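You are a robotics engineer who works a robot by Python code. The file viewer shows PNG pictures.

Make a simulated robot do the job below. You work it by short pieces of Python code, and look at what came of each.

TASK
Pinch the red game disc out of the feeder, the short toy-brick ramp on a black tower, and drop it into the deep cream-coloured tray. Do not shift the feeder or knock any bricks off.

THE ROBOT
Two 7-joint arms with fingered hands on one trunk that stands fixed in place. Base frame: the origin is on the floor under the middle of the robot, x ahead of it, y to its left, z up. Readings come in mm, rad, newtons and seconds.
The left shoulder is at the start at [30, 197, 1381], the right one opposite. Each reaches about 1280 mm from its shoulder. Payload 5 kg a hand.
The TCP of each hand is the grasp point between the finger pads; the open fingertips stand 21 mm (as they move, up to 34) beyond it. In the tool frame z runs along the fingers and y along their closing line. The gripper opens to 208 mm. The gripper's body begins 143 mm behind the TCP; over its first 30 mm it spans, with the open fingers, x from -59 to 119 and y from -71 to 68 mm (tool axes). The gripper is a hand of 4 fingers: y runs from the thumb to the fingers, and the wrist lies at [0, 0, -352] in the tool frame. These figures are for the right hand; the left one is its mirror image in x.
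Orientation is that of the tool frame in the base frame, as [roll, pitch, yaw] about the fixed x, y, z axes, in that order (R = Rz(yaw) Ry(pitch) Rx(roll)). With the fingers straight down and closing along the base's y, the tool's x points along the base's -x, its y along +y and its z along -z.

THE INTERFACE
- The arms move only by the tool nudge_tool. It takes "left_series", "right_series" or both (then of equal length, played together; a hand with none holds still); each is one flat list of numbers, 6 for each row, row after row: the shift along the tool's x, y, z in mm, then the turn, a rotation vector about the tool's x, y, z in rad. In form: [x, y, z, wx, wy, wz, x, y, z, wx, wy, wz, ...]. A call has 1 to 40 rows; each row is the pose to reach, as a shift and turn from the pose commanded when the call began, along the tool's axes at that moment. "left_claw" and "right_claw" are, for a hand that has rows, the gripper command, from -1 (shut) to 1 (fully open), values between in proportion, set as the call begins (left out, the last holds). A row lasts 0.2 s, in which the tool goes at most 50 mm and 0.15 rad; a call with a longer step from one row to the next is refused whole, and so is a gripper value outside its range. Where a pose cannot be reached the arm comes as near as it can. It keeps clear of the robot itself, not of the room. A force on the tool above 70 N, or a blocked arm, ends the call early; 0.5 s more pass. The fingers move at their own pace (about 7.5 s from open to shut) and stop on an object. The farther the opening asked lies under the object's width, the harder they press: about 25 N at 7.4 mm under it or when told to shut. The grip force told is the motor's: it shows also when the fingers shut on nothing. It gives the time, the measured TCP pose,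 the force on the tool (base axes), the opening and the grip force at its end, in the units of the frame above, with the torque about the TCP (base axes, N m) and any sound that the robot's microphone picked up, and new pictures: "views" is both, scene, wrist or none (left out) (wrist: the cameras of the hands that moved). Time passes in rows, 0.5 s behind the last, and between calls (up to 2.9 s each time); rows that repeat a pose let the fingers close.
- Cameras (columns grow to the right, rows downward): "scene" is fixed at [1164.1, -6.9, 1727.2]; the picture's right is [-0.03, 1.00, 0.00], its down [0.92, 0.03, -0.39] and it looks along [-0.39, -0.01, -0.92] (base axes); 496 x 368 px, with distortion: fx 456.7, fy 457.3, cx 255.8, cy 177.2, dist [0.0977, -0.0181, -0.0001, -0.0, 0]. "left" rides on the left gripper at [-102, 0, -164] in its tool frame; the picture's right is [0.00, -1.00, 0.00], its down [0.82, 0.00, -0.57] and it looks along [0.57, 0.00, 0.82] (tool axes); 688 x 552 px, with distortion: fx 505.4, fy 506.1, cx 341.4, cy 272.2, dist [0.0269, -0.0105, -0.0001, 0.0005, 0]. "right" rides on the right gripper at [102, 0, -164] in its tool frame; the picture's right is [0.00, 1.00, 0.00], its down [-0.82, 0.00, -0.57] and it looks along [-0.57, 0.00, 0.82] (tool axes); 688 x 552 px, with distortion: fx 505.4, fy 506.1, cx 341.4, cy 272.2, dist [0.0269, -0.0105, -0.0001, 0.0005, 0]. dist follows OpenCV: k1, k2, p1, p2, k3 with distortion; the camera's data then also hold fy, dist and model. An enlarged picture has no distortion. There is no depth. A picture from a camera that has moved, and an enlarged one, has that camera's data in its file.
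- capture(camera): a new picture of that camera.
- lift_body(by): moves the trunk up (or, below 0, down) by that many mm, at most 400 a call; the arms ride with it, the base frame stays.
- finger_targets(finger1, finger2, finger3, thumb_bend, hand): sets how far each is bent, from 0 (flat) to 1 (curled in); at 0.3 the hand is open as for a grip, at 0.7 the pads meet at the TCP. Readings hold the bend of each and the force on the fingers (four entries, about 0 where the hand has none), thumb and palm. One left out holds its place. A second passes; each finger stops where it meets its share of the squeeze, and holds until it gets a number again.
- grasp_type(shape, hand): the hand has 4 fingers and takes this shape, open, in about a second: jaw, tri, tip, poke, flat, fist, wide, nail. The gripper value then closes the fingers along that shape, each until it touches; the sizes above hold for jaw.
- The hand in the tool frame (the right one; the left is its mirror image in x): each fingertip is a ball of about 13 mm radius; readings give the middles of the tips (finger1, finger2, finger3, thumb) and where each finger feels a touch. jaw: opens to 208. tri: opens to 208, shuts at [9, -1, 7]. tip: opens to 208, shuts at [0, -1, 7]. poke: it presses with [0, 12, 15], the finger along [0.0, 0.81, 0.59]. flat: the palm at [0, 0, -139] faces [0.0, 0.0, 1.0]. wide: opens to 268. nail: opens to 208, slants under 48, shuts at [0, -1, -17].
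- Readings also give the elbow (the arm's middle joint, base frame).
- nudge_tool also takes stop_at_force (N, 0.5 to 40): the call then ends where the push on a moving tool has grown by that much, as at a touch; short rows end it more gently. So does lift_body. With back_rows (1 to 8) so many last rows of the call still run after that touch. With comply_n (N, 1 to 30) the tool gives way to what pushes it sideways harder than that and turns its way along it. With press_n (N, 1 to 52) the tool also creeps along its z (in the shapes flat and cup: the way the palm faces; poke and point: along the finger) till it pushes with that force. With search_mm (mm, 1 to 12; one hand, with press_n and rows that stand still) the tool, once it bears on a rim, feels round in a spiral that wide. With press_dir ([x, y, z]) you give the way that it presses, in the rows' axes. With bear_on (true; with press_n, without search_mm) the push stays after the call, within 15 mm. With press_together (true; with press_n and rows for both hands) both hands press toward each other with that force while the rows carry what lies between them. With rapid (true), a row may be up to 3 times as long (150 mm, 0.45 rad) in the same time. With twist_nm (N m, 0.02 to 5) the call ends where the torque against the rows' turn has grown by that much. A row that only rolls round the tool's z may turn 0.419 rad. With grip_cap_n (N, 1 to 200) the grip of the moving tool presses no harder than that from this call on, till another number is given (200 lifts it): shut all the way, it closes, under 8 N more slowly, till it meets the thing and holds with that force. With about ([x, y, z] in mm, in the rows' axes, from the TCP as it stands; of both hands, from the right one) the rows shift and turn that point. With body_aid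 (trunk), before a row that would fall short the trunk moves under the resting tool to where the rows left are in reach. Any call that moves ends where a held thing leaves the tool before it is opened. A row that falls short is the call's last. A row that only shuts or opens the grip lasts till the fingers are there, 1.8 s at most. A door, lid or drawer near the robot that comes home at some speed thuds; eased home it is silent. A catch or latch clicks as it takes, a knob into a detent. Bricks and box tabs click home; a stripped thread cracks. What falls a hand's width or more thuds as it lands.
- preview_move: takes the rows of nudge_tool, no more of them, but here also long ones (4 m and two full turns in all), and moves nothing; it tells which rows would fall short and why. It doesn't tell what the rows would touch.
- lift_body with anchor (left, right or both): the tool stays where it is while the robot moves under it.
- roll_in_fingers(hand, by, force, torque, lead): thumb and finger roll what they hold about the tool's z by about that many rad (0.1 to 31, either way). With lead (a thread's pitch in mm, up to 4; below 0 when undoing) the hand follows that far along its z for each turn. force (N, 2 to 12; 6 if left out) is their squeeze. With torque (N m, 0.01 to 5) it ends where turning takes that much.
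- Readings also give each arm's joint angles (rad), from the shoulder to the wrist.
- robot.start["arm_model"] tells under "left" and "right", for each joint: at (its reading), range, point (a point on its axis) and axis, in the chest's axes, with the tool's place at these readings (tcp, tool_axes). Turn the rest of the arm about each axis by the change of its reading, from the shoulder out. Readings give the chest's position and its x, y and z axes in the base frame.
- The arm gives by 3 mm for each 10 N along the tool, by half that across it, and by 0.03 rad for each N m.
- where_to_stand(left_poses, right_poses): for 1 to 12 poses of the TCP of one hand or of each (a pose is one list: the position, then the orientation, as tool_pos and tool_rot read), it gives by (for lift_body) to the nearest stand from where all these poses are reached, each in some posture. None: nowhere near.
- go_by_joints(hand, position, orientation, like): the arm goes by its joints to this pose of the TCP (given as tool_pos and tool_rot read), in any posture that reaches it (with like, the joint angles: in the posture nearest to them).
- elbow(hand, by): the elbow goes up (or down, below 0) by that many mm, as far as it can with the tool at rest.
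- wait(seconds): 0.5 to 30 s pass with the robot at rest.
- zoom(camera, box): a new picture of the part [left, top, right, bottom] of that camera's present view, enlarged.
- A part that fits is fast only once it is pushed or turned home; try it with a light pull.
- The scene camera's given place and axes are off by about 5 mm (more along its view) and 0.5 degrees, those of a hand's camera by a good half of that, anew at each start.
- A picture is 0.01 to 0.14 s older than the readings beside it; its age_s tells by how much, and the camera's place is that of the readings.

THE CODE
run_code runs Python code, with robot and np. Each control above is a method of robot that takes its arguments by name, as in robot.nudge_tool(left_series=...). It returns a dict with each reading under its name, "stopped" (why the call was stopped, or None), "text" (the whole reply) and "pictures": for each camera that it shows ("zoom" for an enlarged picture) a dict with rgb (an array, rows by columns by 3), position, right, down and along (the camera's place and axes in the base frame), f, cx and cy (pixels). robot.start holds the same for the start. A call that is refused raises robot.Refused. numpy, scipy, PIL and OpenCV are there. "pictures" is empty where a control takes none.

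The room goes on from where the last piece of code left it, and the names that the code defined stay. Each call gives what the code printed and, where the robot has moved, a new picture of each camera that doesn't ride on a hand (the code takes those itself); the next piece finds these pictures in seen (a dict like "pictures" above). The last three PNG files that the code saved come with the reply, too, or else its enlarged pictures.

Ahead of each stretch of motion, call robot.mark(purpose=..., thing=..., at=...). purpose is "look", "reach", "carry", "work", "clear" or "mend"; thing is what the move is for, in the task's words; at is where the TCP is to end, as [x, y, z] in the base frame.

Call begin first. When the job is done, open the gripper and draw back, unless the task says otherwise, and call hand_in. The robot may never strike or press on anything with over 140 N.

Request:
begin()

```text
The code runs in /workdir/runs/start0.
time_s: 0.0
left_tool_pos: [696.3, 265.5, 1072.1]
left_tool_rot: [3.141, -0.001, 3.139]
left_force: [0.5, -0.1, -0.5]
left_torque: [-0.01, -0.01, -0.01]
left_gripper_width: 208.0
left_grip_force: 0.0
left_shape: jaw
left_bend: [0.3, 0.3, 0.3, 0.3]
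left_finger forces: [0.0, 0.0, 0.1, 0.1, 0.0, 0.0]
left_fingertips: [[-37.3, 117.3, 8.0], [-0.6, 116.6, 8.7], [37.3, 117.2, 8.6], [0.1, -119.7, 6.5]]
left_joint angles: [-0.106, 0.663, -0.248, 1.719, -0.288, 0.761, 1.689]
left_elbow: [355.1, 294.9, 1720.6]
right_tool_pos: [665.5, -387.6, 997.2]
right_tool_rot: [3.139, -0.002, -3.141]
right_force: [-0.2, -0.3, -0.2]
right_torque: [0.01, 0.01, 0.02]
right_gripper_width: 208.0
right_grip_force: 0.2
right_shape: jaw
right_bend: [0.3, 0.3, 0.3, 0.3]
right_finger forces: [0.0, 0.0, 0.0, 0.0, 0.0, 0.0]
right_fingertips: [[36.8, 116.0, 8.9], [-0.1, 116.2, 8.1], [-37.2, 115.5, 9.2], [-0.5, -118.6, 6.5]]
right_joint angles: [0.271, 0.681, -0.024, 1.742, -0.52, 0.681, -1.457]
right_elbow: [352.3, -399.1, 1677.1]
trunk travel left (down, up): [-233.0, 257.0]
chest position: [6.2, -1.6, 1378.9]
chest axes: [[1.0, -0.0002, -0.0043], [0.0002, 1.0, 0.0004], [0.0043, -0.0004, 1.0]]
at 0 s; pictures: scene
```

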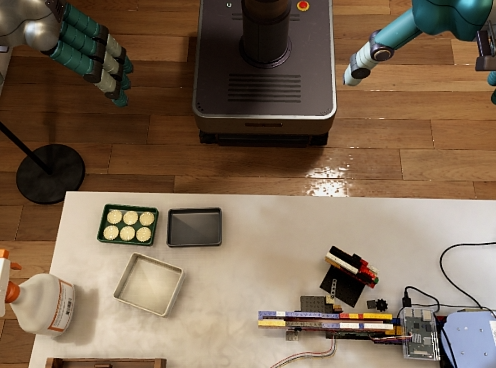

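```python
from PIL import Image
import json
print(robot.start.keys())
print(robot.start['arm_model'])
z=robot.zoom(camera='scene', box=[310,235,392,315])
Image.fromarray(z['pictures']['zoom']['rgb']).save('z1.png'); print({k:v for k,v in z['pictures']['zoom'].items() if k!='rgb'}, z['pictures']['zoom']['rgb'].shape)
z2=robot.zoom(camera='scene', box=[85,190,245,330])
Image.fromarray(z2['pictures']['zoom']['rgb']).save('z2.png')
z3=robot.zoom(camera='scene', box=[250,215,450,365])
Image.fromarray(z3['pictures']['zoom']['rgb']).save('z3.png')
```

```text
dict_keys(['stopped', 'text', 'time_s', 'left_tool_pos', 'left_tool_rot', 'left_force', 'left_torque', 'left_gripper_width', 'left_grip_force', 'left_shape', 'left_bend', 'left_finger forces', 'left_fingertips', 'left_joint angles', 'left_elbow', 'right_tool_pos', 'right_tool_rot', 'right_force', 'right_torque', 'right_gripper_width', 'right_grip_force', 'right_shape', 'right_bend', 'right_finger forces', 'right_fingertips', 'right_joint angles', 'right_elbow', 'trunk travel left (down, up)', 'chest position', 'chest axes', 'pictures', 'arm_model'])
{'left': {'at': [-0.10647, 0.66288, -0.24749, 1.71915, -0.28763, 0.76061, 1.69018], 'range': [[-2.25147, 2.25147], [-1.46608, 2.05949], [-2.56563, 2.56563], [0.03491, 2.56563], [-2.86234, 2.86234], [-2.00713, 2.00713], [-3.00197, 3.00197]], 'point': [[24.8, 136.4, -165.4], [24.1, 197.5, 1.7], [111.4, 227.5, 111.6], [349.2, 295.3, 341.5], [477.6, 292.2, 268.6], [684.8, 267.4, 52.7], [685.4, 267.4, -17.3]], 'axis': [[-0.004, 0.3433, 0.9392], [0.1076, 0.9339, -0.3409], [-0.6086, -0.2092, -0.7654], [-0.0882, 0.9765, -0.1969], [-0.6899, 0.0827, 0.7192], [0.1193, 0.9929, 0.0003], [-0.0076, 0.0006, 1.0]], 'slides': [False, False, False, False, False, False, False], 'tcp': [687.5, 267.2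, -299.5], 'tool_axes': [[-1.0, 0.0003, -0.0076], [0.0003, 1.0, -0.0006], [0.0076, -0.0006, -1.0]]}, 'right': {'at': [0.27, 0.68068, -0.02409, 1.74201, -0.51976, 0.68068, -1.45822], 'range': [[-2.25147, 2.25147], [-1.46608, 2.05949], [-2.56563, 2.56563], [0.03491, 2.56563], [-2.86234, 2.86234], [-2.00713, 2.00713], [-3.00197, 3.00197]], 'point': [[24.8, -135.3, -165.3], [24.1, -196.3, 1.9], [110.7, -257.1, 98.8], [344.9, -399.1, 296.2], [465.3, -407.1, 210.9], [654.9, -385.7, -21.0], [655.5, -385.7, -91.0]], 'axis': [[0.004, 0.3425, -0.9395], [0.2654, 0.9055, 0.3312], [0.6036, -0.4239, 0.6752], [0.2834, 0.9057, 0.3153], [0.6315, 0.0712, -0.7721], [-0.1125, 0.9937, -0.0004], [0.0079, 0.0005, -1.0]], 'slides': [False, False, False, False, False, False, False], 'tcp': [657.7, -385.5, -373.1], 'tool_axes': [[-1.0, -0.0001, -0.0079], [-0.0001, 1.0, 0.0005], [0.0079, 0.0005, -1.0]]}}
{'position': array([1164.1,   -6.9, 1727.2]), 'right': array([-0.0302,  0.9995,  0.    ]), 'down': array([ 0.9205,  0.0278, -0.3898]), 'along': array([-0.3896, -0.0118, -0.9209]), 'f': 2129.5, 'cx': -191.7, 'cy': -266.7, 'age_s': 0.103} (369, 496, 3)
at 0 s; pictures: z1.png, z2.png, z3.png
```

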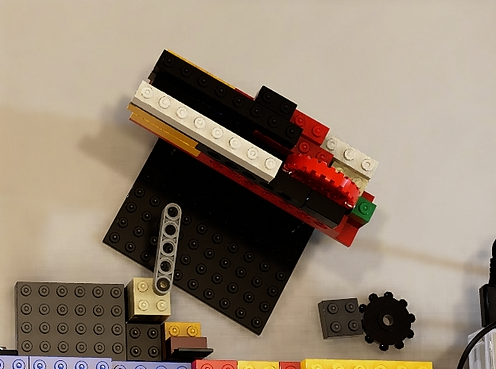

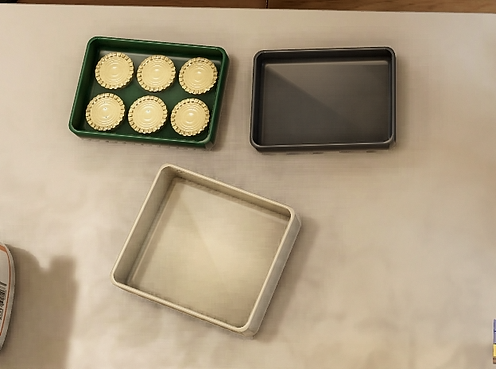

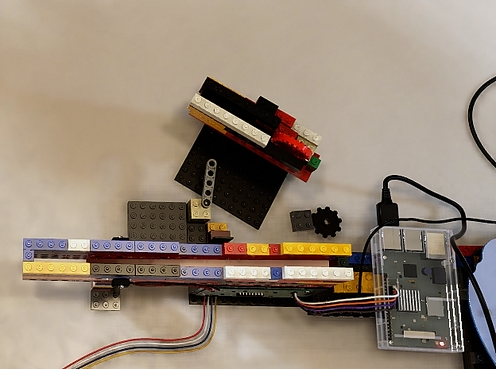

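```python
def up(a,s=2): 
    im=Image.fromarray(a); return im.resize((int(im.width*s),int(im.height*s)),Image.LANCZOS)
zA=robot.zoom(camera='scene', box=[318,240,384,296])['pictures']['zoom']
up(zA['rgb'],2.5).save('z1.png'); print({k:v for k,v in zA.items() if k!='rgb'}, zA['rgb'].shape)
cl=robot.capture(camera='left')['pictures']['left']; Image.fromarray(cl['rgb']).save('l.png')
cr=robot.capture(camera='right')['pictures']['right']; Image.fromarray(cr['rgb']).save('r.png')
print({k:v for k,v in cl.items() if k!='rgb'})
print({k:v for k,v in cr.items() if k!='rgb'})
```

```text
{'position': array([1164.1,   -6.9, 1727.2]), 'right': array([-0.0302,  0.9995,  0.    ]), 'down': array([ 0.9205,  0.0278, -0.3898]), 'along': array([-0.3896, -0.0118, -0.9209]), 'f': 3032.4, 'cx': -378.7, 'cy': -412.6, 'age_s': 0.103} (369, 496, 3)
{'position': array([ 798. ,  267.3, 1237.4]), 'right': array([ 5.6e-03, -1.0e+00,  4.0e-04]), 'down': array([-0.8195, -0.0043,  0.5731]), 'along': array([-0.5731, -0.0036, -0.8195]), 'f': 505.4, 'cx': 341.4, 'cy': 272.2, 'fy': 506.1, 'dist': array([ 0.0269, -0.0105, -0.0001,  0.0005,  0.    ]), 'model': 'radial', 'age_s': 0.09}
{'position': array([ 564.9, -386.8, 1163. ]), 'right': array([0.004 , 1.    , 0.0016]), 'down': array([ 0.8207, -0.0042,  0.5713]), 'along': array([ 0.5713, -0.001 , -0.8207]), 'f': 505.4, 'cx': 341.4, 'cy': 272.2, 'fy': 506.1, 'dist': array([ 0.0269, -0.0105, -0.0001,  0.0005,  0.    ]), 'model': 'radial', 'age_s': 0.102}
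at 0 s; pictures: z1.png, l.png, r.png
```

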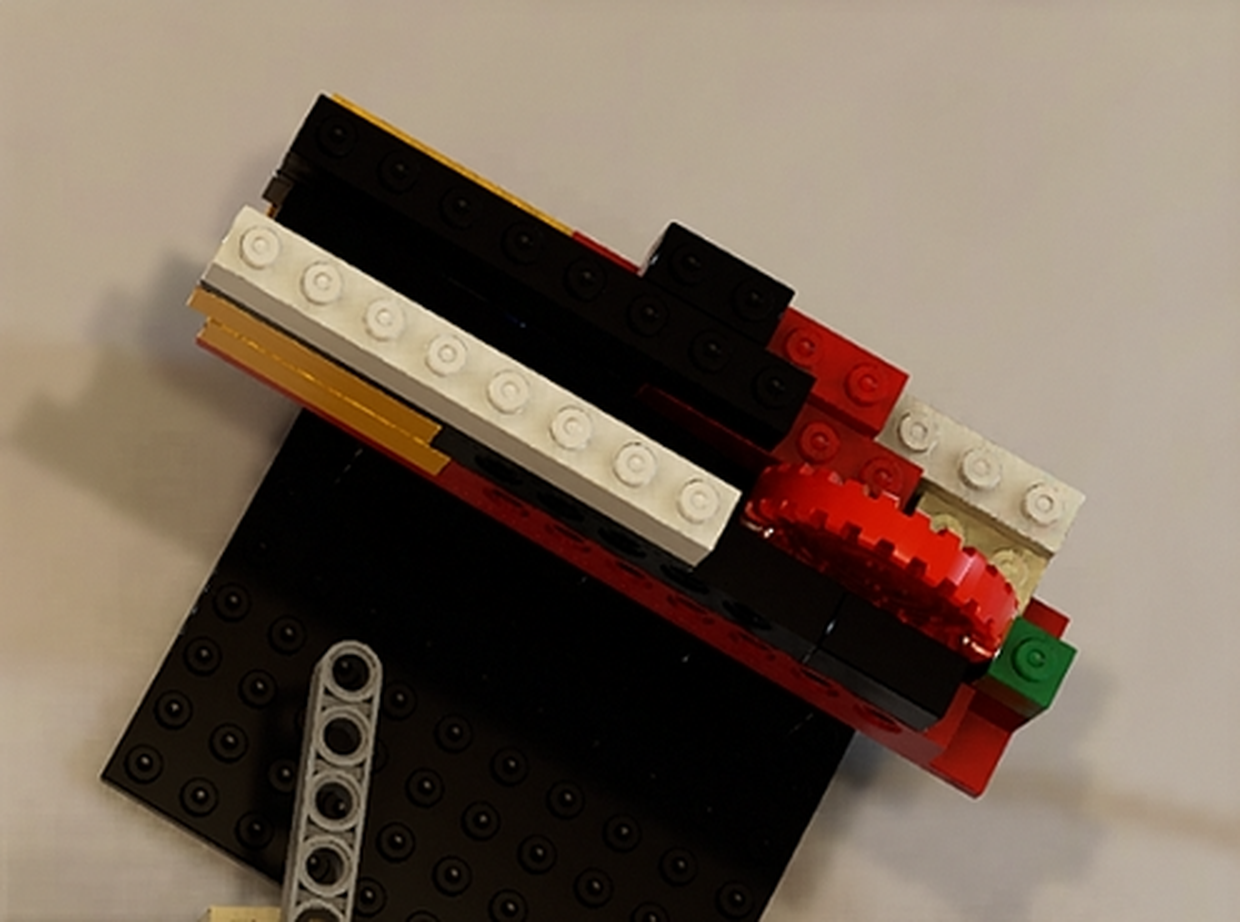

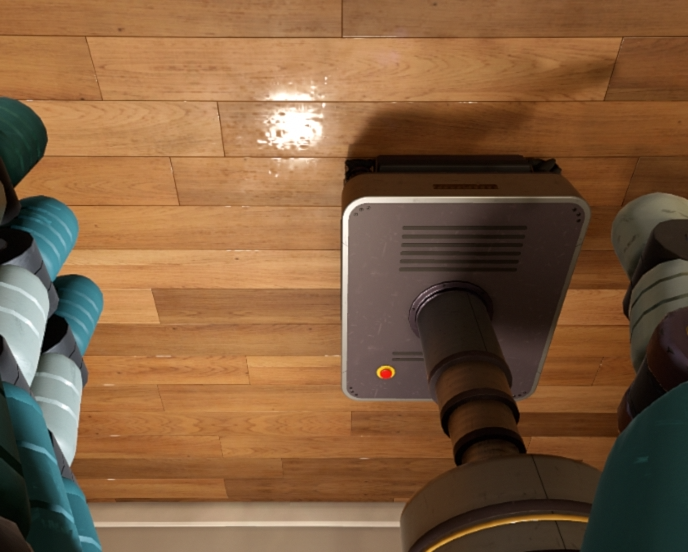

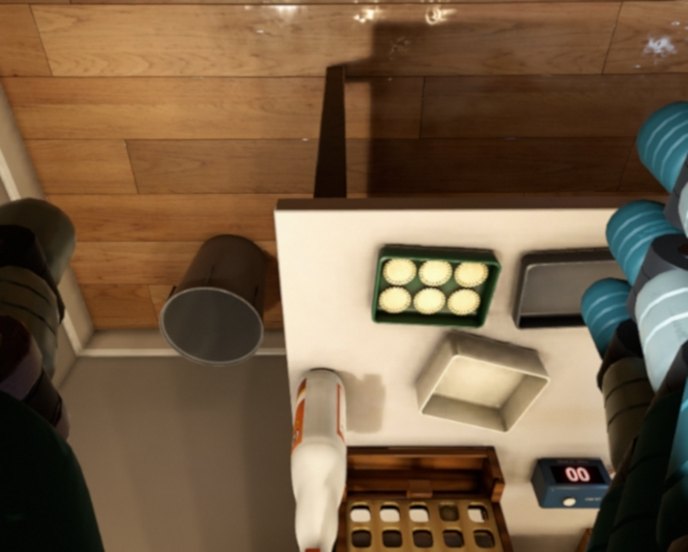

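```python
import cv2
from scipy.spatial.transform import Rotation as Rot
from scipy.optimize import least_squares
def ray(c,u,v):
    fx=c['f']; fy=c.get('fy',fx)
    if c.get('dist') is not None:
        K=np.array([[fx,0,c['cx']],[0,fy,c['cy']],[0,0,1]])
        x,y=cv2.undistortPoints(np.array([[[u,v]]],float),K,np.array(c['dist']))[0,0]
    else: x=(u-c['cx'])/fx; y=(v-c['cy'])/fy
    d=np.array(c['right'])*x+np.array(c['down'])*y+np.array(c['along'])
    return np.array(c['position'],float), d/np.linalg.norm(d)
def proj(c,P):
    P=np.atleast_2d(P)-np.array(c['position'])
    z=P@c['along']; x=P@c['right']/z; y=P@c['down']/z
    fx=c['f']; fy=c.get('fy',fx)
    if c.get('dist') is not None:
        k1,k2,p1,p2,k3=c['dist']; r2=x*x+y*y; s=1+k1*r2+k2*r2*r2+k3*r2**3
        x,y=x*s+2*p1*x*y+p2*(r2+2*x*x), y*s+p1*(r2+2*y*y)+2*p2*x*y
    return np.c_[x*fx+c['cx'],y*fy+c['cy']]
def tri(*rays):
    A=np.zeros((3,3));b=np.zeros(3)
    for o,d in rays:
        M=np.eye(3)-np.outer(d,d);A+=M;b+=M@o
    p=np.linalg.solve(A,b)
    return p,[float(np.linalg.norm(np.cross(p-o,d))) for o,d in rays]
def atz(c,u,v,z):
    o,d=ray(c,u,v); return o+d*(z-o[2])/d[2]
np.set_printoptions(precision=3,suppress=True)
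S0=robot.start['pictures']['scene']
print(tri(ray(S0,66.5,191.5),ray(cr,275,209.5)))
zT=z2['pictures']['zoom']
zR=robot.zoom(camera='right', box=[350,230,610,440])['pictures']['zoom']
up(zR['rgb'],1.5).save('r.png'); up(zT['rgb'],2).save('z2.png'); print(zR['rgb'].shape)
zB=robot.zoom(camera='scene', box=[350,255,384,285])['pictures']['zoom']
a=(255*(zB['rgb']/255.)**0.55).astype(np.uint8)
up(a,2.5).save('z1.png'); print({k:v for k,v in zB.items() if k!='rgb'})
```

```text
(array([ 791.91 , -451.749,  732.847]), [1.4478804256867308, 1.4478804256869213])
(548, 688, 3)
{'position': array([1164.1,   -6.9, 1727.2]), 'right': array([-0.03,  1.  ,  0.  ]), 'down': array([ 0.92 ,  0.028, -0.39 ]), 'along': array([-0.39 , -0.012, -0.921]), 'f': 5651.5, 'cx': -1114.8, 'cy': -951.8, 'age_s': 0.103}
at 0 s; pictures: r.png, z2.png, z1.png
```

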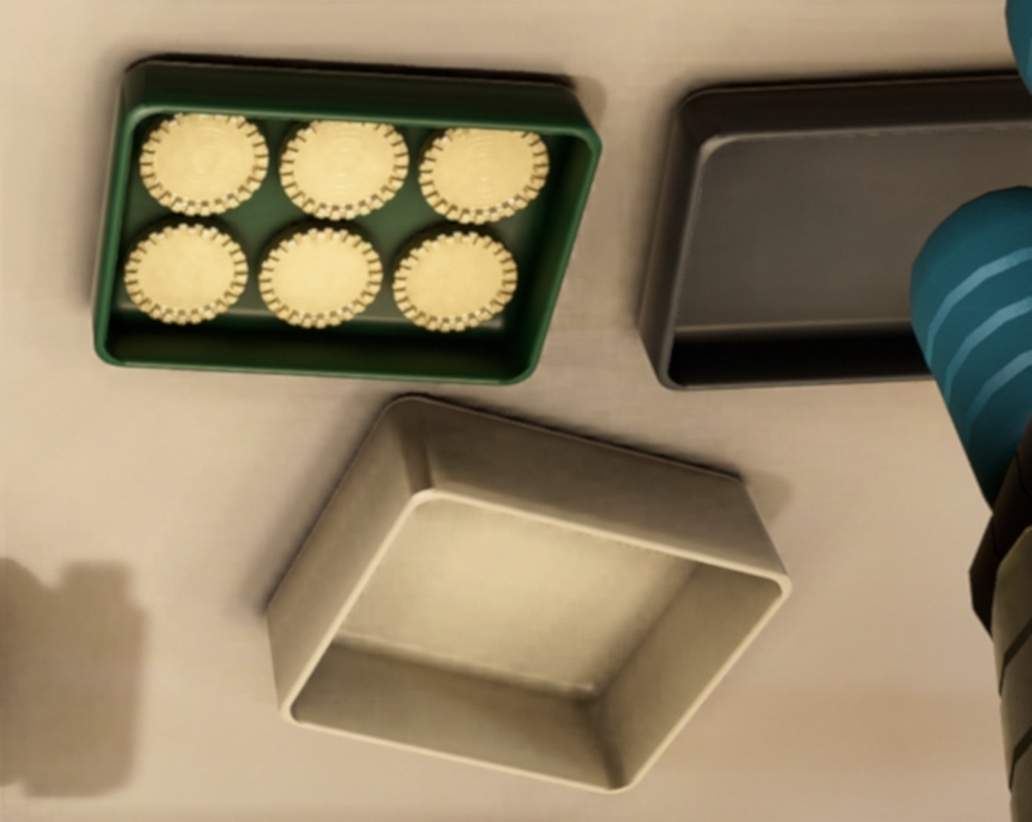

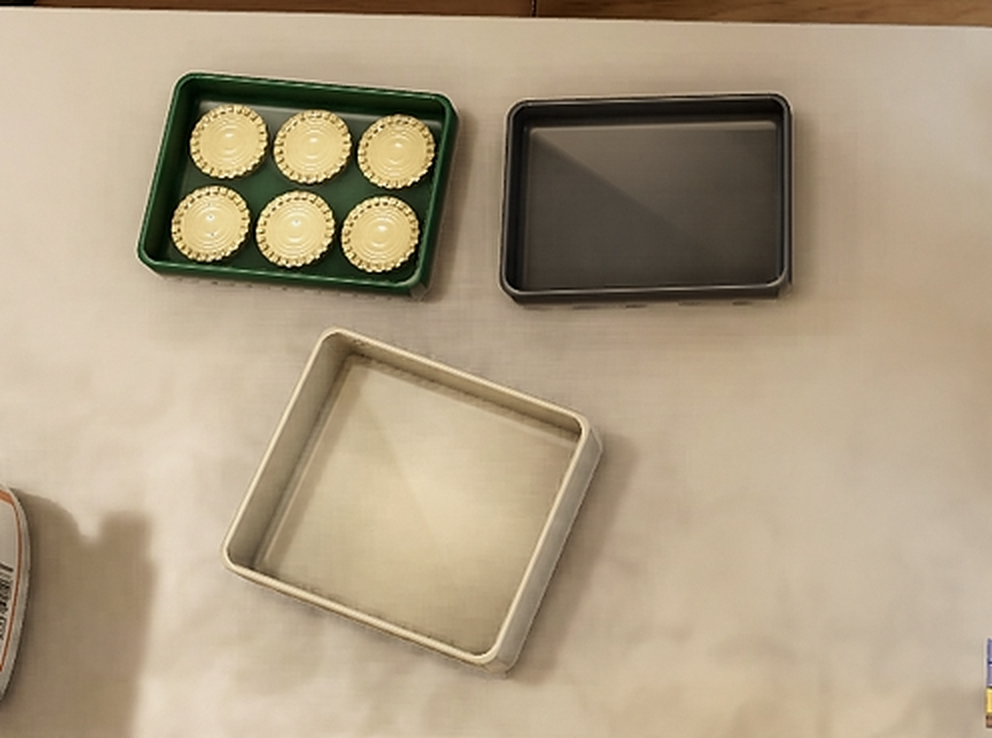

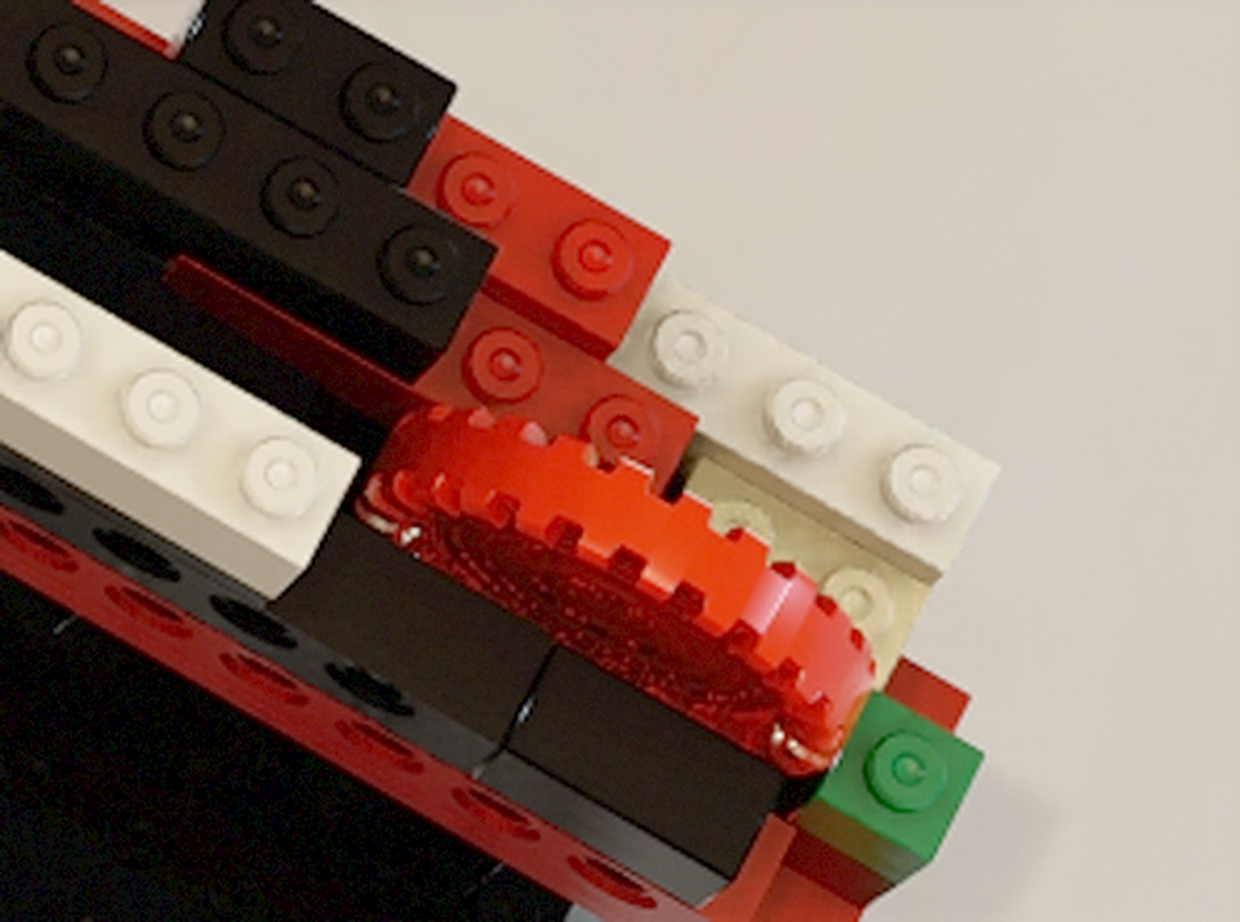

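```python
def px(p,s): return ((p[0]+.5)/s-.5,(p[1]+.5)/s-.5)
pairs=[((331,329),(424,493)),((589,421),(787,581)),((491,663),(620,791)),((224,560),(286,715)),
 ((211,224),(186,273)),((295,229),(320,277)),((380,234),(455,281))]
pts=[]
for a,b in pairs:
    p,e=tri(ray(zT,*px(a,2)),ray(zR,*px(b,1.5))); print(p,e); pts.append(p)
tray=np.mean(pts[:4],0); print('tray',tray)
white=[(259,245),(322,281),(384,317),(447,354),(510,390),(572,427),(636,463),(699,500)]
black=[(338,134),(399,170),(461,206),(524,241),(586,277),(649,314),(712,350),(775,386)]
obj=np.array([[8*i,-8,0] for i in range(8)]+[[8*i,8,0] for i in range(8)],float)
img=np.array([px(p,2.5) for p in white+black])
def FR(yaw,pitch): return Rot.from_euler('ZY',[yaw,pitch]).as_matrix()
def res(x): return (proj(zA,obj@FR(x[3],x[4]).T+x[:3])-img).ravel()
for p0 in (0,0.2,-0.2):
    r=least_squares(res,[960,130,860,1.1,p0]); print(r.x,np.abs(r.fun).max(), r.cost)
# base plate
bp={(0,0):(143,763),(1,0):(199,796),(2,0):(256,829),(0,1):(174,709),(1,1):(230,742),(0,2):(204,655),(1,2):(259,687),(0,3):(233,601),(1,3):(288,633),(4,3):(455,731),(5,3):(511,765),(6,3):(567,798),(7,3):(624,832),(8,3):(680,865),(9,3):(737,899),(4,2):(426,786),(4,1):(397,841),(5,1):(453,875)}
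o2=np.array([[8*k[0],8*k[1],0] for k in bp],float); i2=np.array([px(p,2.5) for p in bp.values()])
r2=least_squares(lambda x:(proj(zA,o2@FR(x[3],0).T+x[:3])-i2).ravel(),[980,130,740,1.1]); print(r2.x,np.abs(r2.fun).max())
```

```text
[ 940.304 -268.289  777.953] [0.3607842838943729, 0.3607842838941295]
[ 973.907 -163.176  778.164] [0.17648267897066847, 0.17648267897070155]
[1065.838 -192.132  776.955] [0.45971098240888164, 0.45971098240922476]
[1030.755 -297.395  777.089] [0.4230225825488026, 0.4230225825488754]
[ 890.07  -332.342  746.776] [0.7811580230379003, 0.7811580230379993]
[ 891.228 -296.822  747.338] [0.8960203618666389, 0.8960203618666576]
[ 892.372 -261.007  747.906] [0.9926499640144323, 0.9926499640144136]
tray [1002.701 -230.248  777.54 ]
[953.307 127.498 885.581   0.967  -0.272] 1.2985001855449383 4.279965717674071
[953.307 127.498 885.581   0.967  -0.272] 1.2984993701323475 4.2799657176559425
[953.307 127.498 885.581   0.967  -0.272] 1.298499461106374 4.27996571765651
[994.124 126.761 749.887   1.054] 0.4925169395095068
at 0 s; pictures: none, as the robot has not moved
```

```python
def res(x): 
    o=obj.copy(); o[8:,2]=x[4]
    return (proj(zA,o@FR(1.054,x[3]).T+x[:3])-img).ravel()
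r=least_squares(res,[960,130,860,0,0]); print(r.x,np.abs(r.fun).max(), r.cost)
O=r.x[:3]; RF=FR(1.054,r.x[3])
def onv(c,p,v,s=2.5):
    o,d=ray(c,*px(p,s)); o=RF.T@(o-O); d=RF.T@d
    return o+d*(v-o[1])/d[1]
for n,p,v in [('w',(281,475),-8),('b',(422,262),8),('r',(505,364),8),('r',(624,432),8),('tan',(858,600),8),('b2',(266,33),16),('b2',(383,99),16),('r2',(478,188),16),('r2',(596,256),16),('w2',(690,346),16),('w2',(925,481),16),('g',(909,768),0),
  ('tile',(556,647),-4),('tile',(507,745),-12),('tile',(785,778),-4),('tile',(730,878),-12),('wtop',(360,461),-4),('wtop',(305,565),-12),('wbot',(273,601),-12),('dL',(362,500),-3.5),('dR',(828,765),-3.5),('dtop',(660,575),-3.5)]:
    q=onv(zB,p,v); print(n,q,RF@q+O)
print(RF.T@ray(zB,250,230)[1])
```

```text
[949.23  129.935 869.036   0.026   1.786] 2.9759551274167535 61.66773530889258
w [55.376 -8.     1.107] [983.551 174.136 868.709]
b [56.839  8.     1.749] [970.372 183.327 869.314]
r [65.079  8.    -7.958] [974.318 190.271 859.396]
r [73.177  8.    -7.668] [978.321 197.315 859.476]
tan [ 90.826   8.    -13.379] [986.965 212.525 853.31 ]
b2 [42.419 16.     0.632] [956.28  174.722 868.57 ]
b2 [50.379 16.     1.001] [960.216 181.649 868.733]
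r2 [58.471 16.    -4.966] [964.136 188.547 862.558]
r2 [66.556 16.    -4.836] [968.132 195.577 862.479]
w2 [ 74.758  16.    -11.133] [972.102 202.563 855.972]
w2 [ 90.802  16.    -10.776] [980.032 216.516 855.913]
g [ 97.799   0.    -12.133] [997.381 214.661 854.375]
tile [ 76.328  -4.    -14.762] [990.22  193.965 852.303]
tile [ 75.936 -12.    -11.101] [997.028 189.753 855.972]
tile [ 91.829  -4.    -14.049] [997.885 207.453 852.614]
tile [ 91.212 -12.    -11.376] [1004.57   203.024  855.303]
wtop [59.374 -4.    -1.323] [982.017 179.532 866.176]
wtop [ 59.119 -12.      0.686] [988.872 175.403 868.192]
wbot [ 59.594 -12.     -9.941] [988.971 175.577 857.555]
dL [ 61.529  -3.5   -10.197] [982.533 181.452 857.249]
dR [92.928 -3.5   -8.508] [998.064 208.78  858.125]
dtop [76.813 -3.5    8.462] [990.321 195.156 875.507]
[ 0.123  0.28  -0.952]
at 0 s; pictures: none, as the robot has not moved
```

```python
a=robot.zoom(camera='scene', box=[20,0,160,115])['pictures']['zoom']['rgb']
b=robot.zoom(camera='scene', box=[330,0,470,115])['pictures']['zoom']['rgb']
up(np.hstack([a,b]),1.5).save('z1.png')
yaw=1.054
U=np.array([np.cos(yaw),np.sin(yaw),0]); V=np.array([-np.sin(yaw),np.cos(yaw),0]); Z=np.array([0,0,1.])
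def Rg(t,yaw=yaw,flip=False):
    U=np.array([np.cos(yaw),np.sin(yaw),0]); V=np.array([-np.sin(yaw),np.cos(yaw),0])
    z=np.sin(t)*U-np.cos(t)*Z; y=-V if flip else V
    return np.c_[np.cross(y,z),y,z]
def rpy(R): return list(Rot.from_matrix(R).as_euler('xyz'))
D=np.array([987,197,880.])
for h in ('left','right'):
  for t in (0,10,20,30,40,50):
    R=Rg(np.radians(t))
    out=[]
    for P,RR in ((D,R),(D+[0,0,60],R),(np.array([1003,-230,790.]),R),(np.array([1003,-230,790.]),Rg(np.radians(t),0))):
        w=robot.where_to_stand(**{h+'_poses':[list(P)+rpy(RR)]}); out.append(w.get('by',w['text']))
    print(h,t,out)
print(w)
```

```text
left 0 [None, None, None, None]
left 10 [None, None, None, None]
left 20 [None, None, None, None]
left 30 [None, None, None, None]
left 40 [-200.0, -100.0, None, -200.0]
left 50 [-200.0, -100.0, None, -200.0]
right 0 [None, None, None, None]
right 10 [None, None, None, None]
right 20 [None, None, None, -200.0]
right 30 [None, None, None, -200.0]
right 40 [-200.0, -100.0, None, -200.0]
right 50 [-200.0, -100.0, None, -200.0]
{'stopped': None, 'text': 'by: -200.0', 'by': -200.0, 'pictures': {}}
at 0 s; pictures: scene, z1.png
```

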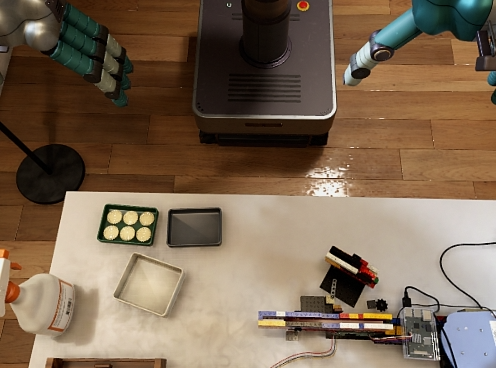

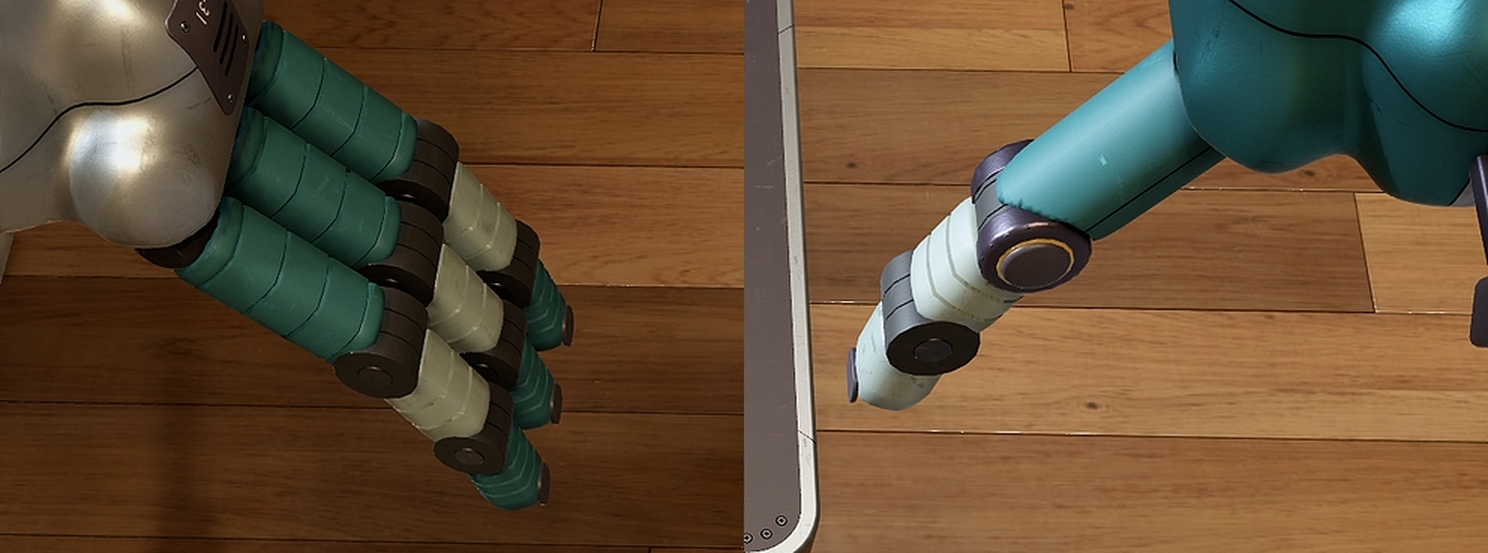

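```python
def pose(r): return np.array(r['right_tool_pos'],float), Rot.from_euler('xyz',r['right_tool_rot']).as_matrix()
def rows_from(P0,R0,Ps,Rs):
    out=[]
    for P,R in zip(Ps,Rs):
        out+=list(R0.T@(P-P0))+list(Rot.from_matrix(R0.T@R).as_rotvec())
    return [float(x) for x in out]
def ease(n): 
    s=np.arange(1,n+1)/n; return s*s*(3-2*s)
def slerp(R0,R1,s): return R0@Rot.from_rotvec(s*Rot.from_matrix(R0.T@R1).as_rotvec()).as_matrix()
def bez(C,s):
    C=[np.array(c,float) for c in C]
    while len(C)>1: C=[(1-s)*a+s*b for a,b in zip(C[:-1],C[1:])]
    return C[0]
def show(r):
    print('stopped:',r['stopped']); print('\n'.join(l for l in r['text'].split('\n') if not l.startswith('left_') or l.startswith('left_tool_pos')))
RG=Rg(np.radians(40))
W1=D-90*RG[:,2]
robot.mark(purpose='reach',thing='red game disc',at=[float(x) for x in D])
r=robot.lift_body(by=-200,anchor='both'); show(r)
r=robot.grasp_type(shape='tip',hand='right'); show(r)
P0,R0=pose(r)
ss=ease(28)
C=[P0,P0+(W1-P0)*0.35+[0,0,25],W1-70*RG[:,2]+[-15,-40,0],W1]
rows=rows_from(P0,R0,[bez(C,s) for s in ss],[slerp(R0,RG,s) for s in ss])
print(np.linalg.norm(np.diff(np.array(rows).reshape(-1,6)[:,:3],axis=0),axis=1).max())
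print(robot.preview_move(right_series=rows)['text'])
```

```text
stopped: None
time_s: 3.6
left_tool_pos: [697.2, 267.5, 1072.9]
right_tool_pos: [667.3, -386.4, 998.8]
right_tool_rot: [3.139, -0.003, -3.141]
right_force: [-0.2, 0.1, 0.6]
right_torque: [-0.03, -0.02, -0.02]
right_gripper_width: 208.0
right_grip_force: 0.0
right_shape: jaw
right_bend: [0.3, 0.3, 0.3, 0.3]
right_finger forces: [0.1, 0.0, 0.0, 0.0, 0.0, 0.1]
right_fingertips: [[36.8, 116.0, 8.9], [-0.1, 116.2, 8.1], [-37.2, 115.5, 9.2], [-0.5, -118.6, 6.5]]
right_joint angles: [0.22, 0.433, 0.047, 1.67, -0.429, 1.016, -1.525]
right_elbow: [264.6, -385.7, 1554.5]
trunk travel left (down, up): [-33.0, 457.0]
chest position: [4.6, -2.2, 1178.7]
chest axes: [[1.0, 0.0, -0.0039], [0.0, 1.0, 0.0004], [0.0039, -0.0004, 1.0]]
stopped: None
time_s: 4.5
left_tool_pos: [698.0, 266.0, 1072.8]
right_tool_pos: [665.5, -386.0, 998.7]
right_tool_rot: [3.137, -0.003, -3.141]
right_force: [-0.2, 0.8, 0.0]
right_torque: [-0.01, 0.01, -0.03]
right_gripper_width: 208.0
right_grip_force: 0.0
right_shape: tip
right_bend: [0.01, 0.3, 0.01, 0.24]
right_finger forces: [0.0, 0.0, 0.1, 0.0, 0.1, 0.0]
right_fingertips: [[36.6, 162.3, -17.7], [-0.1, 116.2, 8.1], [-37.3, 161.4, -18.1], [0.1, -119.4, 6.6]]
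right_joint angles: [0.222, 0.433, 0.047, 1.67, -0.429, 1.016, -1.525]
right_elbow: [262.2, -387.9, 1551.8]
trunk travel left (down, up): [-33.0, 457.0]
chest position: [4.7, -2.2, 1178.7]
chest axes: [[1.0, 0.0, -0.004], [0.0, 1.0, 0.0004], [0.004, -0.0004, 1.0]]
37.64555292318455
every row is in reach
right fingertips at the last pose, as now bent (base frame): [[798.0, 192.0, 939.0], [861.0, 209.0, 942.0], [826.0, 241.0, 986.0], [1065.0, 90.0, 946.0]]
at 5 s; pictures: scene
```

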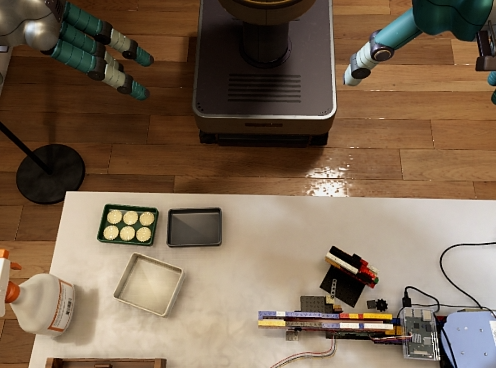

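```python
ss=ease(30)
Ps=[bez(C,s) for s in ss]; Rs=[slerp(R0,RG,s) for s in ss]
dmin=min(np.linalg.norm(P+R@np.array(t)-[698,146,1066]) for P,R in zip(Ps,Rs) for t in ([37,162,-18],[-37,162,-18],[37,110,-80],[119,0,-160]))
print('nearest to left thumb',dmin)
assert dmin>55
rows=rows_from(P0,R0,Ps,Rs)
r=robot.nudge_tool(right_series=rows,right_claw=30/104-1,views='both'); show(r)
r1=r; c1=r['pictures']['right']; up(c1['rgb'],1.5).save('r.png')
print(W1,rpy(RG)); p=proj(c1,D)[0]; print(p)
z1r=robot.zoom(camera='right',box=[int(p[0]-70),int(p[1]-85),int(p[0]+70),int(p[1]+27)])['pictures']['zoom']; up(z1r['rgb'],1.5).save('z1.png')
```

```text
nearest to left thumb 91.61835614395817
stopped: None
time_s: 11.5
left_tool_pos: [695.8, 268.6, 1072.6]
right_tool_pos: [958.6, 146.2, 949.7]
right_tool_rot: [-3.136, 0.695, -2.09]
right_force: [0.2, -0.8, 0.6]
right_torque: [0.0, 0.03, 0.0]
right_gripper_width: 32.0
right_grip_force: 0.1
right_shape: tip
right_bend: [0.0, 0.64, 0.0, 0.64]
right_finger forces: [0.1, 0.1, 0.1, 0.0, 0.0, 0.0]
right_fingertips: [[37.2, 164.2, -20.4], [-0.4, 28.1, 7.7], [-37.2, 163.9, -20.4], [-0.3, -30.8, 4.6]]
right_joint angles: [0.096, 1.115, 0.578, 1.127, -0.482, 0.637, -2.258]
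right_elbow: [475.2, -275.3, 1338.9]
right joints allow a turn about the tool's z of: [6.109, -0.873]
trunk travel left (down, up): [-33.0, 457.0]
chest position: [4.4, 1.4, 1178.5]
chest axes: [[1.0, 0.0, -0.0047], [0.0, 1.0, -0.0007], [0.0047, 0.0007, 1.0]]
[958.416 146.704 948.944] [np.float64(3.1415926535897927), np.float64(0.6981317007977319), np.float64(-2.0875926535897933)]
[343.402 154.68 ]
at 11 s; pictures: scene, r.png, z1.png
```

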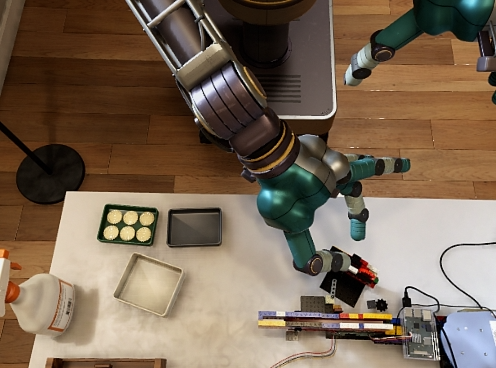

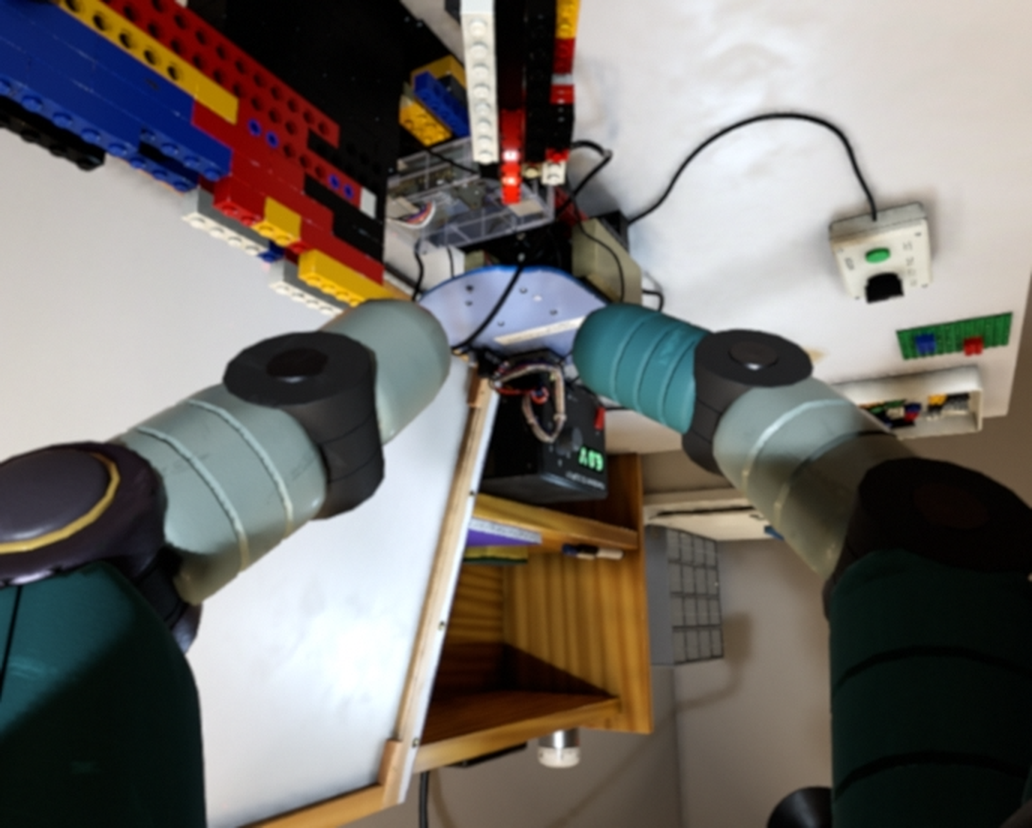

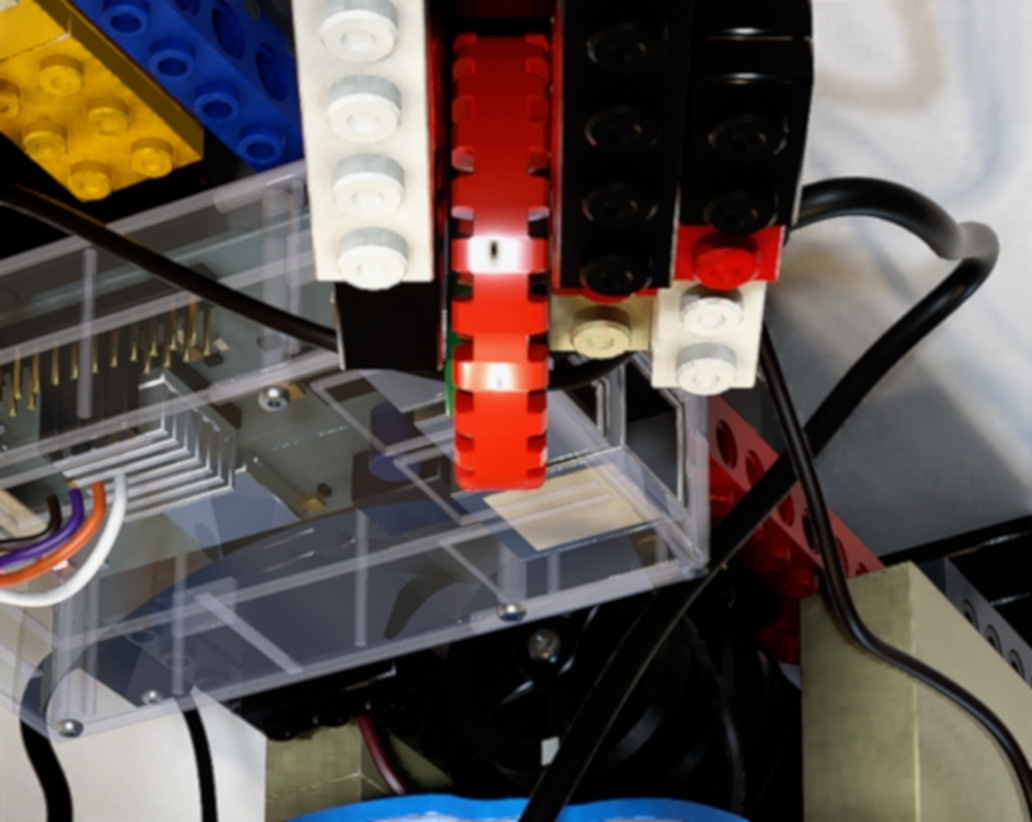

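```python
prs={'w56':((281,475),(373,267)),'w48':((162,406),(369,193)),'w40':((44,338),(364,117)),'W88':((925,481),(706,376)),'W80':((807,413),(711,314)),'tan88':((858,600),(601,339)),'R64':((596,256),(725,267)),'b56':((422,262),(612,276)),'b48':((304,194),(616,205)),'b40':((186,127),(620,130)),'B48':((383,99),(740,212)),'B40':((266,33),(746,137)),'wcorner':((360,461),(433,280)),'tilecorner':((730,878),(343,369)),'Wcorner':((1000,467),(755,386))}
B=np.c_[U,V,Z]
T={}
for k,(a,b) in prs.items():
    p,e=tri(ray(zB,*px(a,2.5)),ray(z1r,*px(b,1.5))); T[k]=p; print(k,p,B.T@(p-D),round(e[0],2))
zw=robot.zoom(camera='right',box=[250,0,440,152])['pictures']['zoom']; up((255*(zw['rgb']/255.)**0.6).astype(np.uint8),1.5).save('z2.png')
zf=robot.zoom(camera='right',box=[200,130,480,354])['pictures']['zoom']
def draw(c,r,s=1.5,extra=None,g=1):
    im=np.array(up((255*(c['rgb']/255.)**g).astype(np.uint8),s)); P,R=pose(r)
    for i in (1,3):
        q=P+R@np.array(r['right_fingertips'][i]); d=q-c['position']; d/=np.linalg.norm(d)
        a=np.cross(d,c['right']); a/=np.linalg.norm(a); b=np.cross(d,a)
        for th in np.linspace(0,2*np.pi,60):
            u,v=(proj(c,q+13*(np.cos(th)*a+np.sin(th)*b))[0]+.5)*s-.5
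            cv2.circle(im,(int(round(u)),int(round(v))),1,(255,0,255),-1)
    if extra is not None:
        for u,v in (proj(c,extra)+.5)*s-.5: cv2.circle(im,(int(round(u)),int(round(v))),1,(0,255,0),-1)
    return Image.fromarray(im)
draw(zf,r1).save('z3.png')
```

```text
w56 [983.764 173.961 865.335] [-21.629  -8.57  -14.665] 1.23
w48 [979.707 166.957 865.184] [-29.723  -8.503 -14.816] 1.21
w40 [975.72  159.957 865.209] [-37.779  -8.496 -14.791] 1.18
W88 [980.218 216.711 851.693] [ 13.786  15.636 -28.307] 1.33
W80 [976.181 209.726 851.462] [  5.718  15.694 -28.538] 1.36
tan88 [987.141 212.73  848.515] [ 13.745   7.65  -31.485] 1.45
R64 [968.151 195.78  858.007] [-10.374  15.785 -21.993] 1.27
b56 [970.472 183.361 865.06 ] [-20.024   7.631 -14.94 ] 1.33
b48 [966.431 176.382 865.044] [-28.088   7.695 -14.956] 1.29
b40 [962.426 169.383 865.066] [-36.152   7.719 -14.934] 1.22
B48 [960.167 181.805 864.45 ] [-26.468  15.821 -15.55 ] 1.19
B40 [956.239 174.816 864.411] [-34.486  15.783 -15.589] 1.19
wcorner [982.365 179.254 863.739] [-17.719  -4.739 -16.261] 1.13
tilecorner [1004.77   203.104  850.834] [ 14.087 -12.433 -29.166] 1.36
Wcorner [978.748 221.953 850.14 ] [ 17.617  19.504 -29.86 ] 1.16
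at 11 s; pictures: z2.png, z3.png
```

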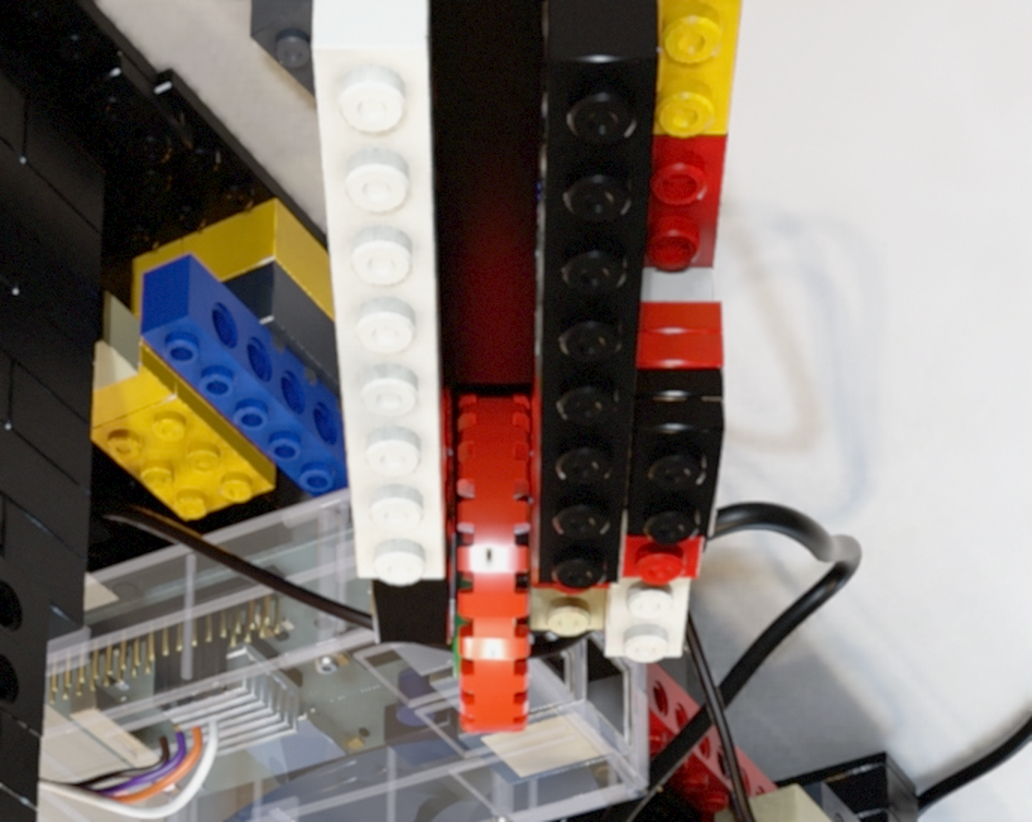

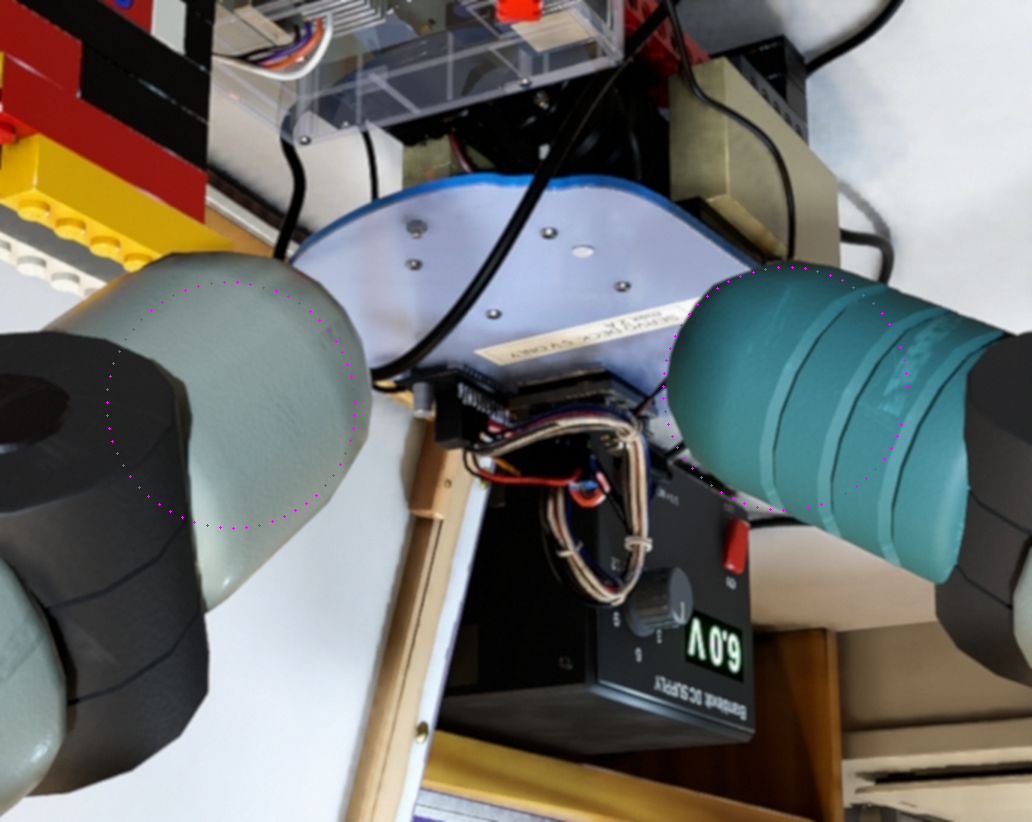

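```python
wh=[(371,105),(376,187),(381,262),(385,331),(389,395),(393,456),(396,513),(400,568)]
bl=[(602,119),(597,199),(593,273),(589,343),(585,407),(583,467),(580,523),(578,576)]
obs=[(zw,px(p,1.5),[8*i,-8,0],1) for i,p in enumerate(wh)]+[(zw,px(p,1.5),[8*i,8,0],0) for i,p in enumerate(bl)]
obs+=[(z1r,px(p,1.5),o,w) for p,o,w in [((373,267),[56,-8,0],1),((369,193),[48,-8,0],1),((364,117),[40,-8,0],1),((358,36),[32,-8,0],1),((706,376),[88,16,-12.8],2),((711,314),[80,16,-12.8],2),((601,339),[88,8,-16],2),((725,267),[64,16,-6.4],2),((740,212),[48,16,0],2),((746,137),[40,16,0],2)]]
def res(x):
    R=FR(x[3],0); out=[]
    for c,p,o,w in obs:
        o=np.array(o,float); o[0]+=(0,x[4],x[5])[w]
        out+=list((proj(c,R@o+x[:3])[0]-p)/c['f']*2000)
    return np.array(out)
f=least_squares(res,[949,130,865,1.054,-1.5,1.5]); print(f.x,np.abs(f.fun).max(), np.sqrt(np.diag(np.linalg.inv(f.jac.T@f.jac))))
O1=f.x[:3]; RF1=FR(f.x[3],0)
print('b56',RF1@[56,8,0]+O1, B.T@(RF1@[56,8,0]+O1-D))
def loc(c,p,s=1.5):
    o,d=ray(c,*px(p,s)); return RF1.T@(o-O1),RF1.T@d
uc=56+20.3
for p in [(501,489),(501,33),(454,260),(549,260),(456,470),(546,470)]:
    o,d=loc(z1r,p); print(p,o+d*(uc-o[0])/d[0],d)
o,d1=loc(z1r,(501,489)); o,d2=loc(z1r,(501,33)); d=(d1+d2); d/=np.linalg.norm(d); cen=o+d*(uc-o[0])/d[0]; print('centre',cen,'R',np.linalg.norm(np.cross(cen-o,d1)),RF1@cen+O1)
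```

```text
[948.674 127.27  866.903   1.046  -1.331   0.483] 1.7164469752755052 [0.16  0.256 0.227 0.001 0.078 0.12 ]
b56 [969.826 179.735 866.903] [-23.496   6.4   -13.097]
(501, 489) [76.3    0.492  3.912] [ 0.864 -0.002 -0.504]
(501, 33) [ 76.3     0.447 -33.942] [ 0.803 -0.002 -0.596]
(454, 260) [ 76.3    -2.957 -14.749] [ 0.834 -0.014 -0.552]
(549, 260) [ 76.3     3.969 -14.755] [ 0.834  0.011 -0.552]
(456, 470) [76.3   -2.737  2.392] [ 0.861 -0.013 -0.508]
(546, 470) [76.3    3.716  2.386] [ 0.861  0.01  -0.508]
centre [ 76.3     0.47  -14.326] R 15.75482704021112 [986.518 193.525 852.577]
at 11 s; pictures: none, as the robot has not moved
```

```python
z3c=z3['pictures']['zoom']
print(tri(ray(z3c,289,248),ray(zf,*px((33,212),1.5))))
print(tri(ray(z3c,300.5,248),ray(zf,*px((68,230),1.5))))
print(tri(ray(z3c,289,273),ray(zf,*px((-2,250),1.5))))
for p in [(24,240),(24,275),(352,243),(352,279)]: print(atz(z3c,*p,915))
zz=robot.zoom(camera='right',box=[0,0,300,240])['pictures']['zoom']; up(zz['rgb'],1.5).save('z1.png')
```

```text
(array([1066.438,  182.165,  887.367]), [1.5888580543919932, 1.5888580543920288])
(array([1066.355,  190.15 ,  887.426]), [1.798798929555742, 1.7987989295558164])
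(array([1081.12 ,  184.122,  888.301]), [2.330273337988348, 2.33027333798855])
[1068.886   -4.708  915.   ]
[1091.889   -4.071  915.   ]
[1064.069  220.702  915.   ]
[1087.755  218.711  915.   ]
at 11 s; pictures: z1.png
```

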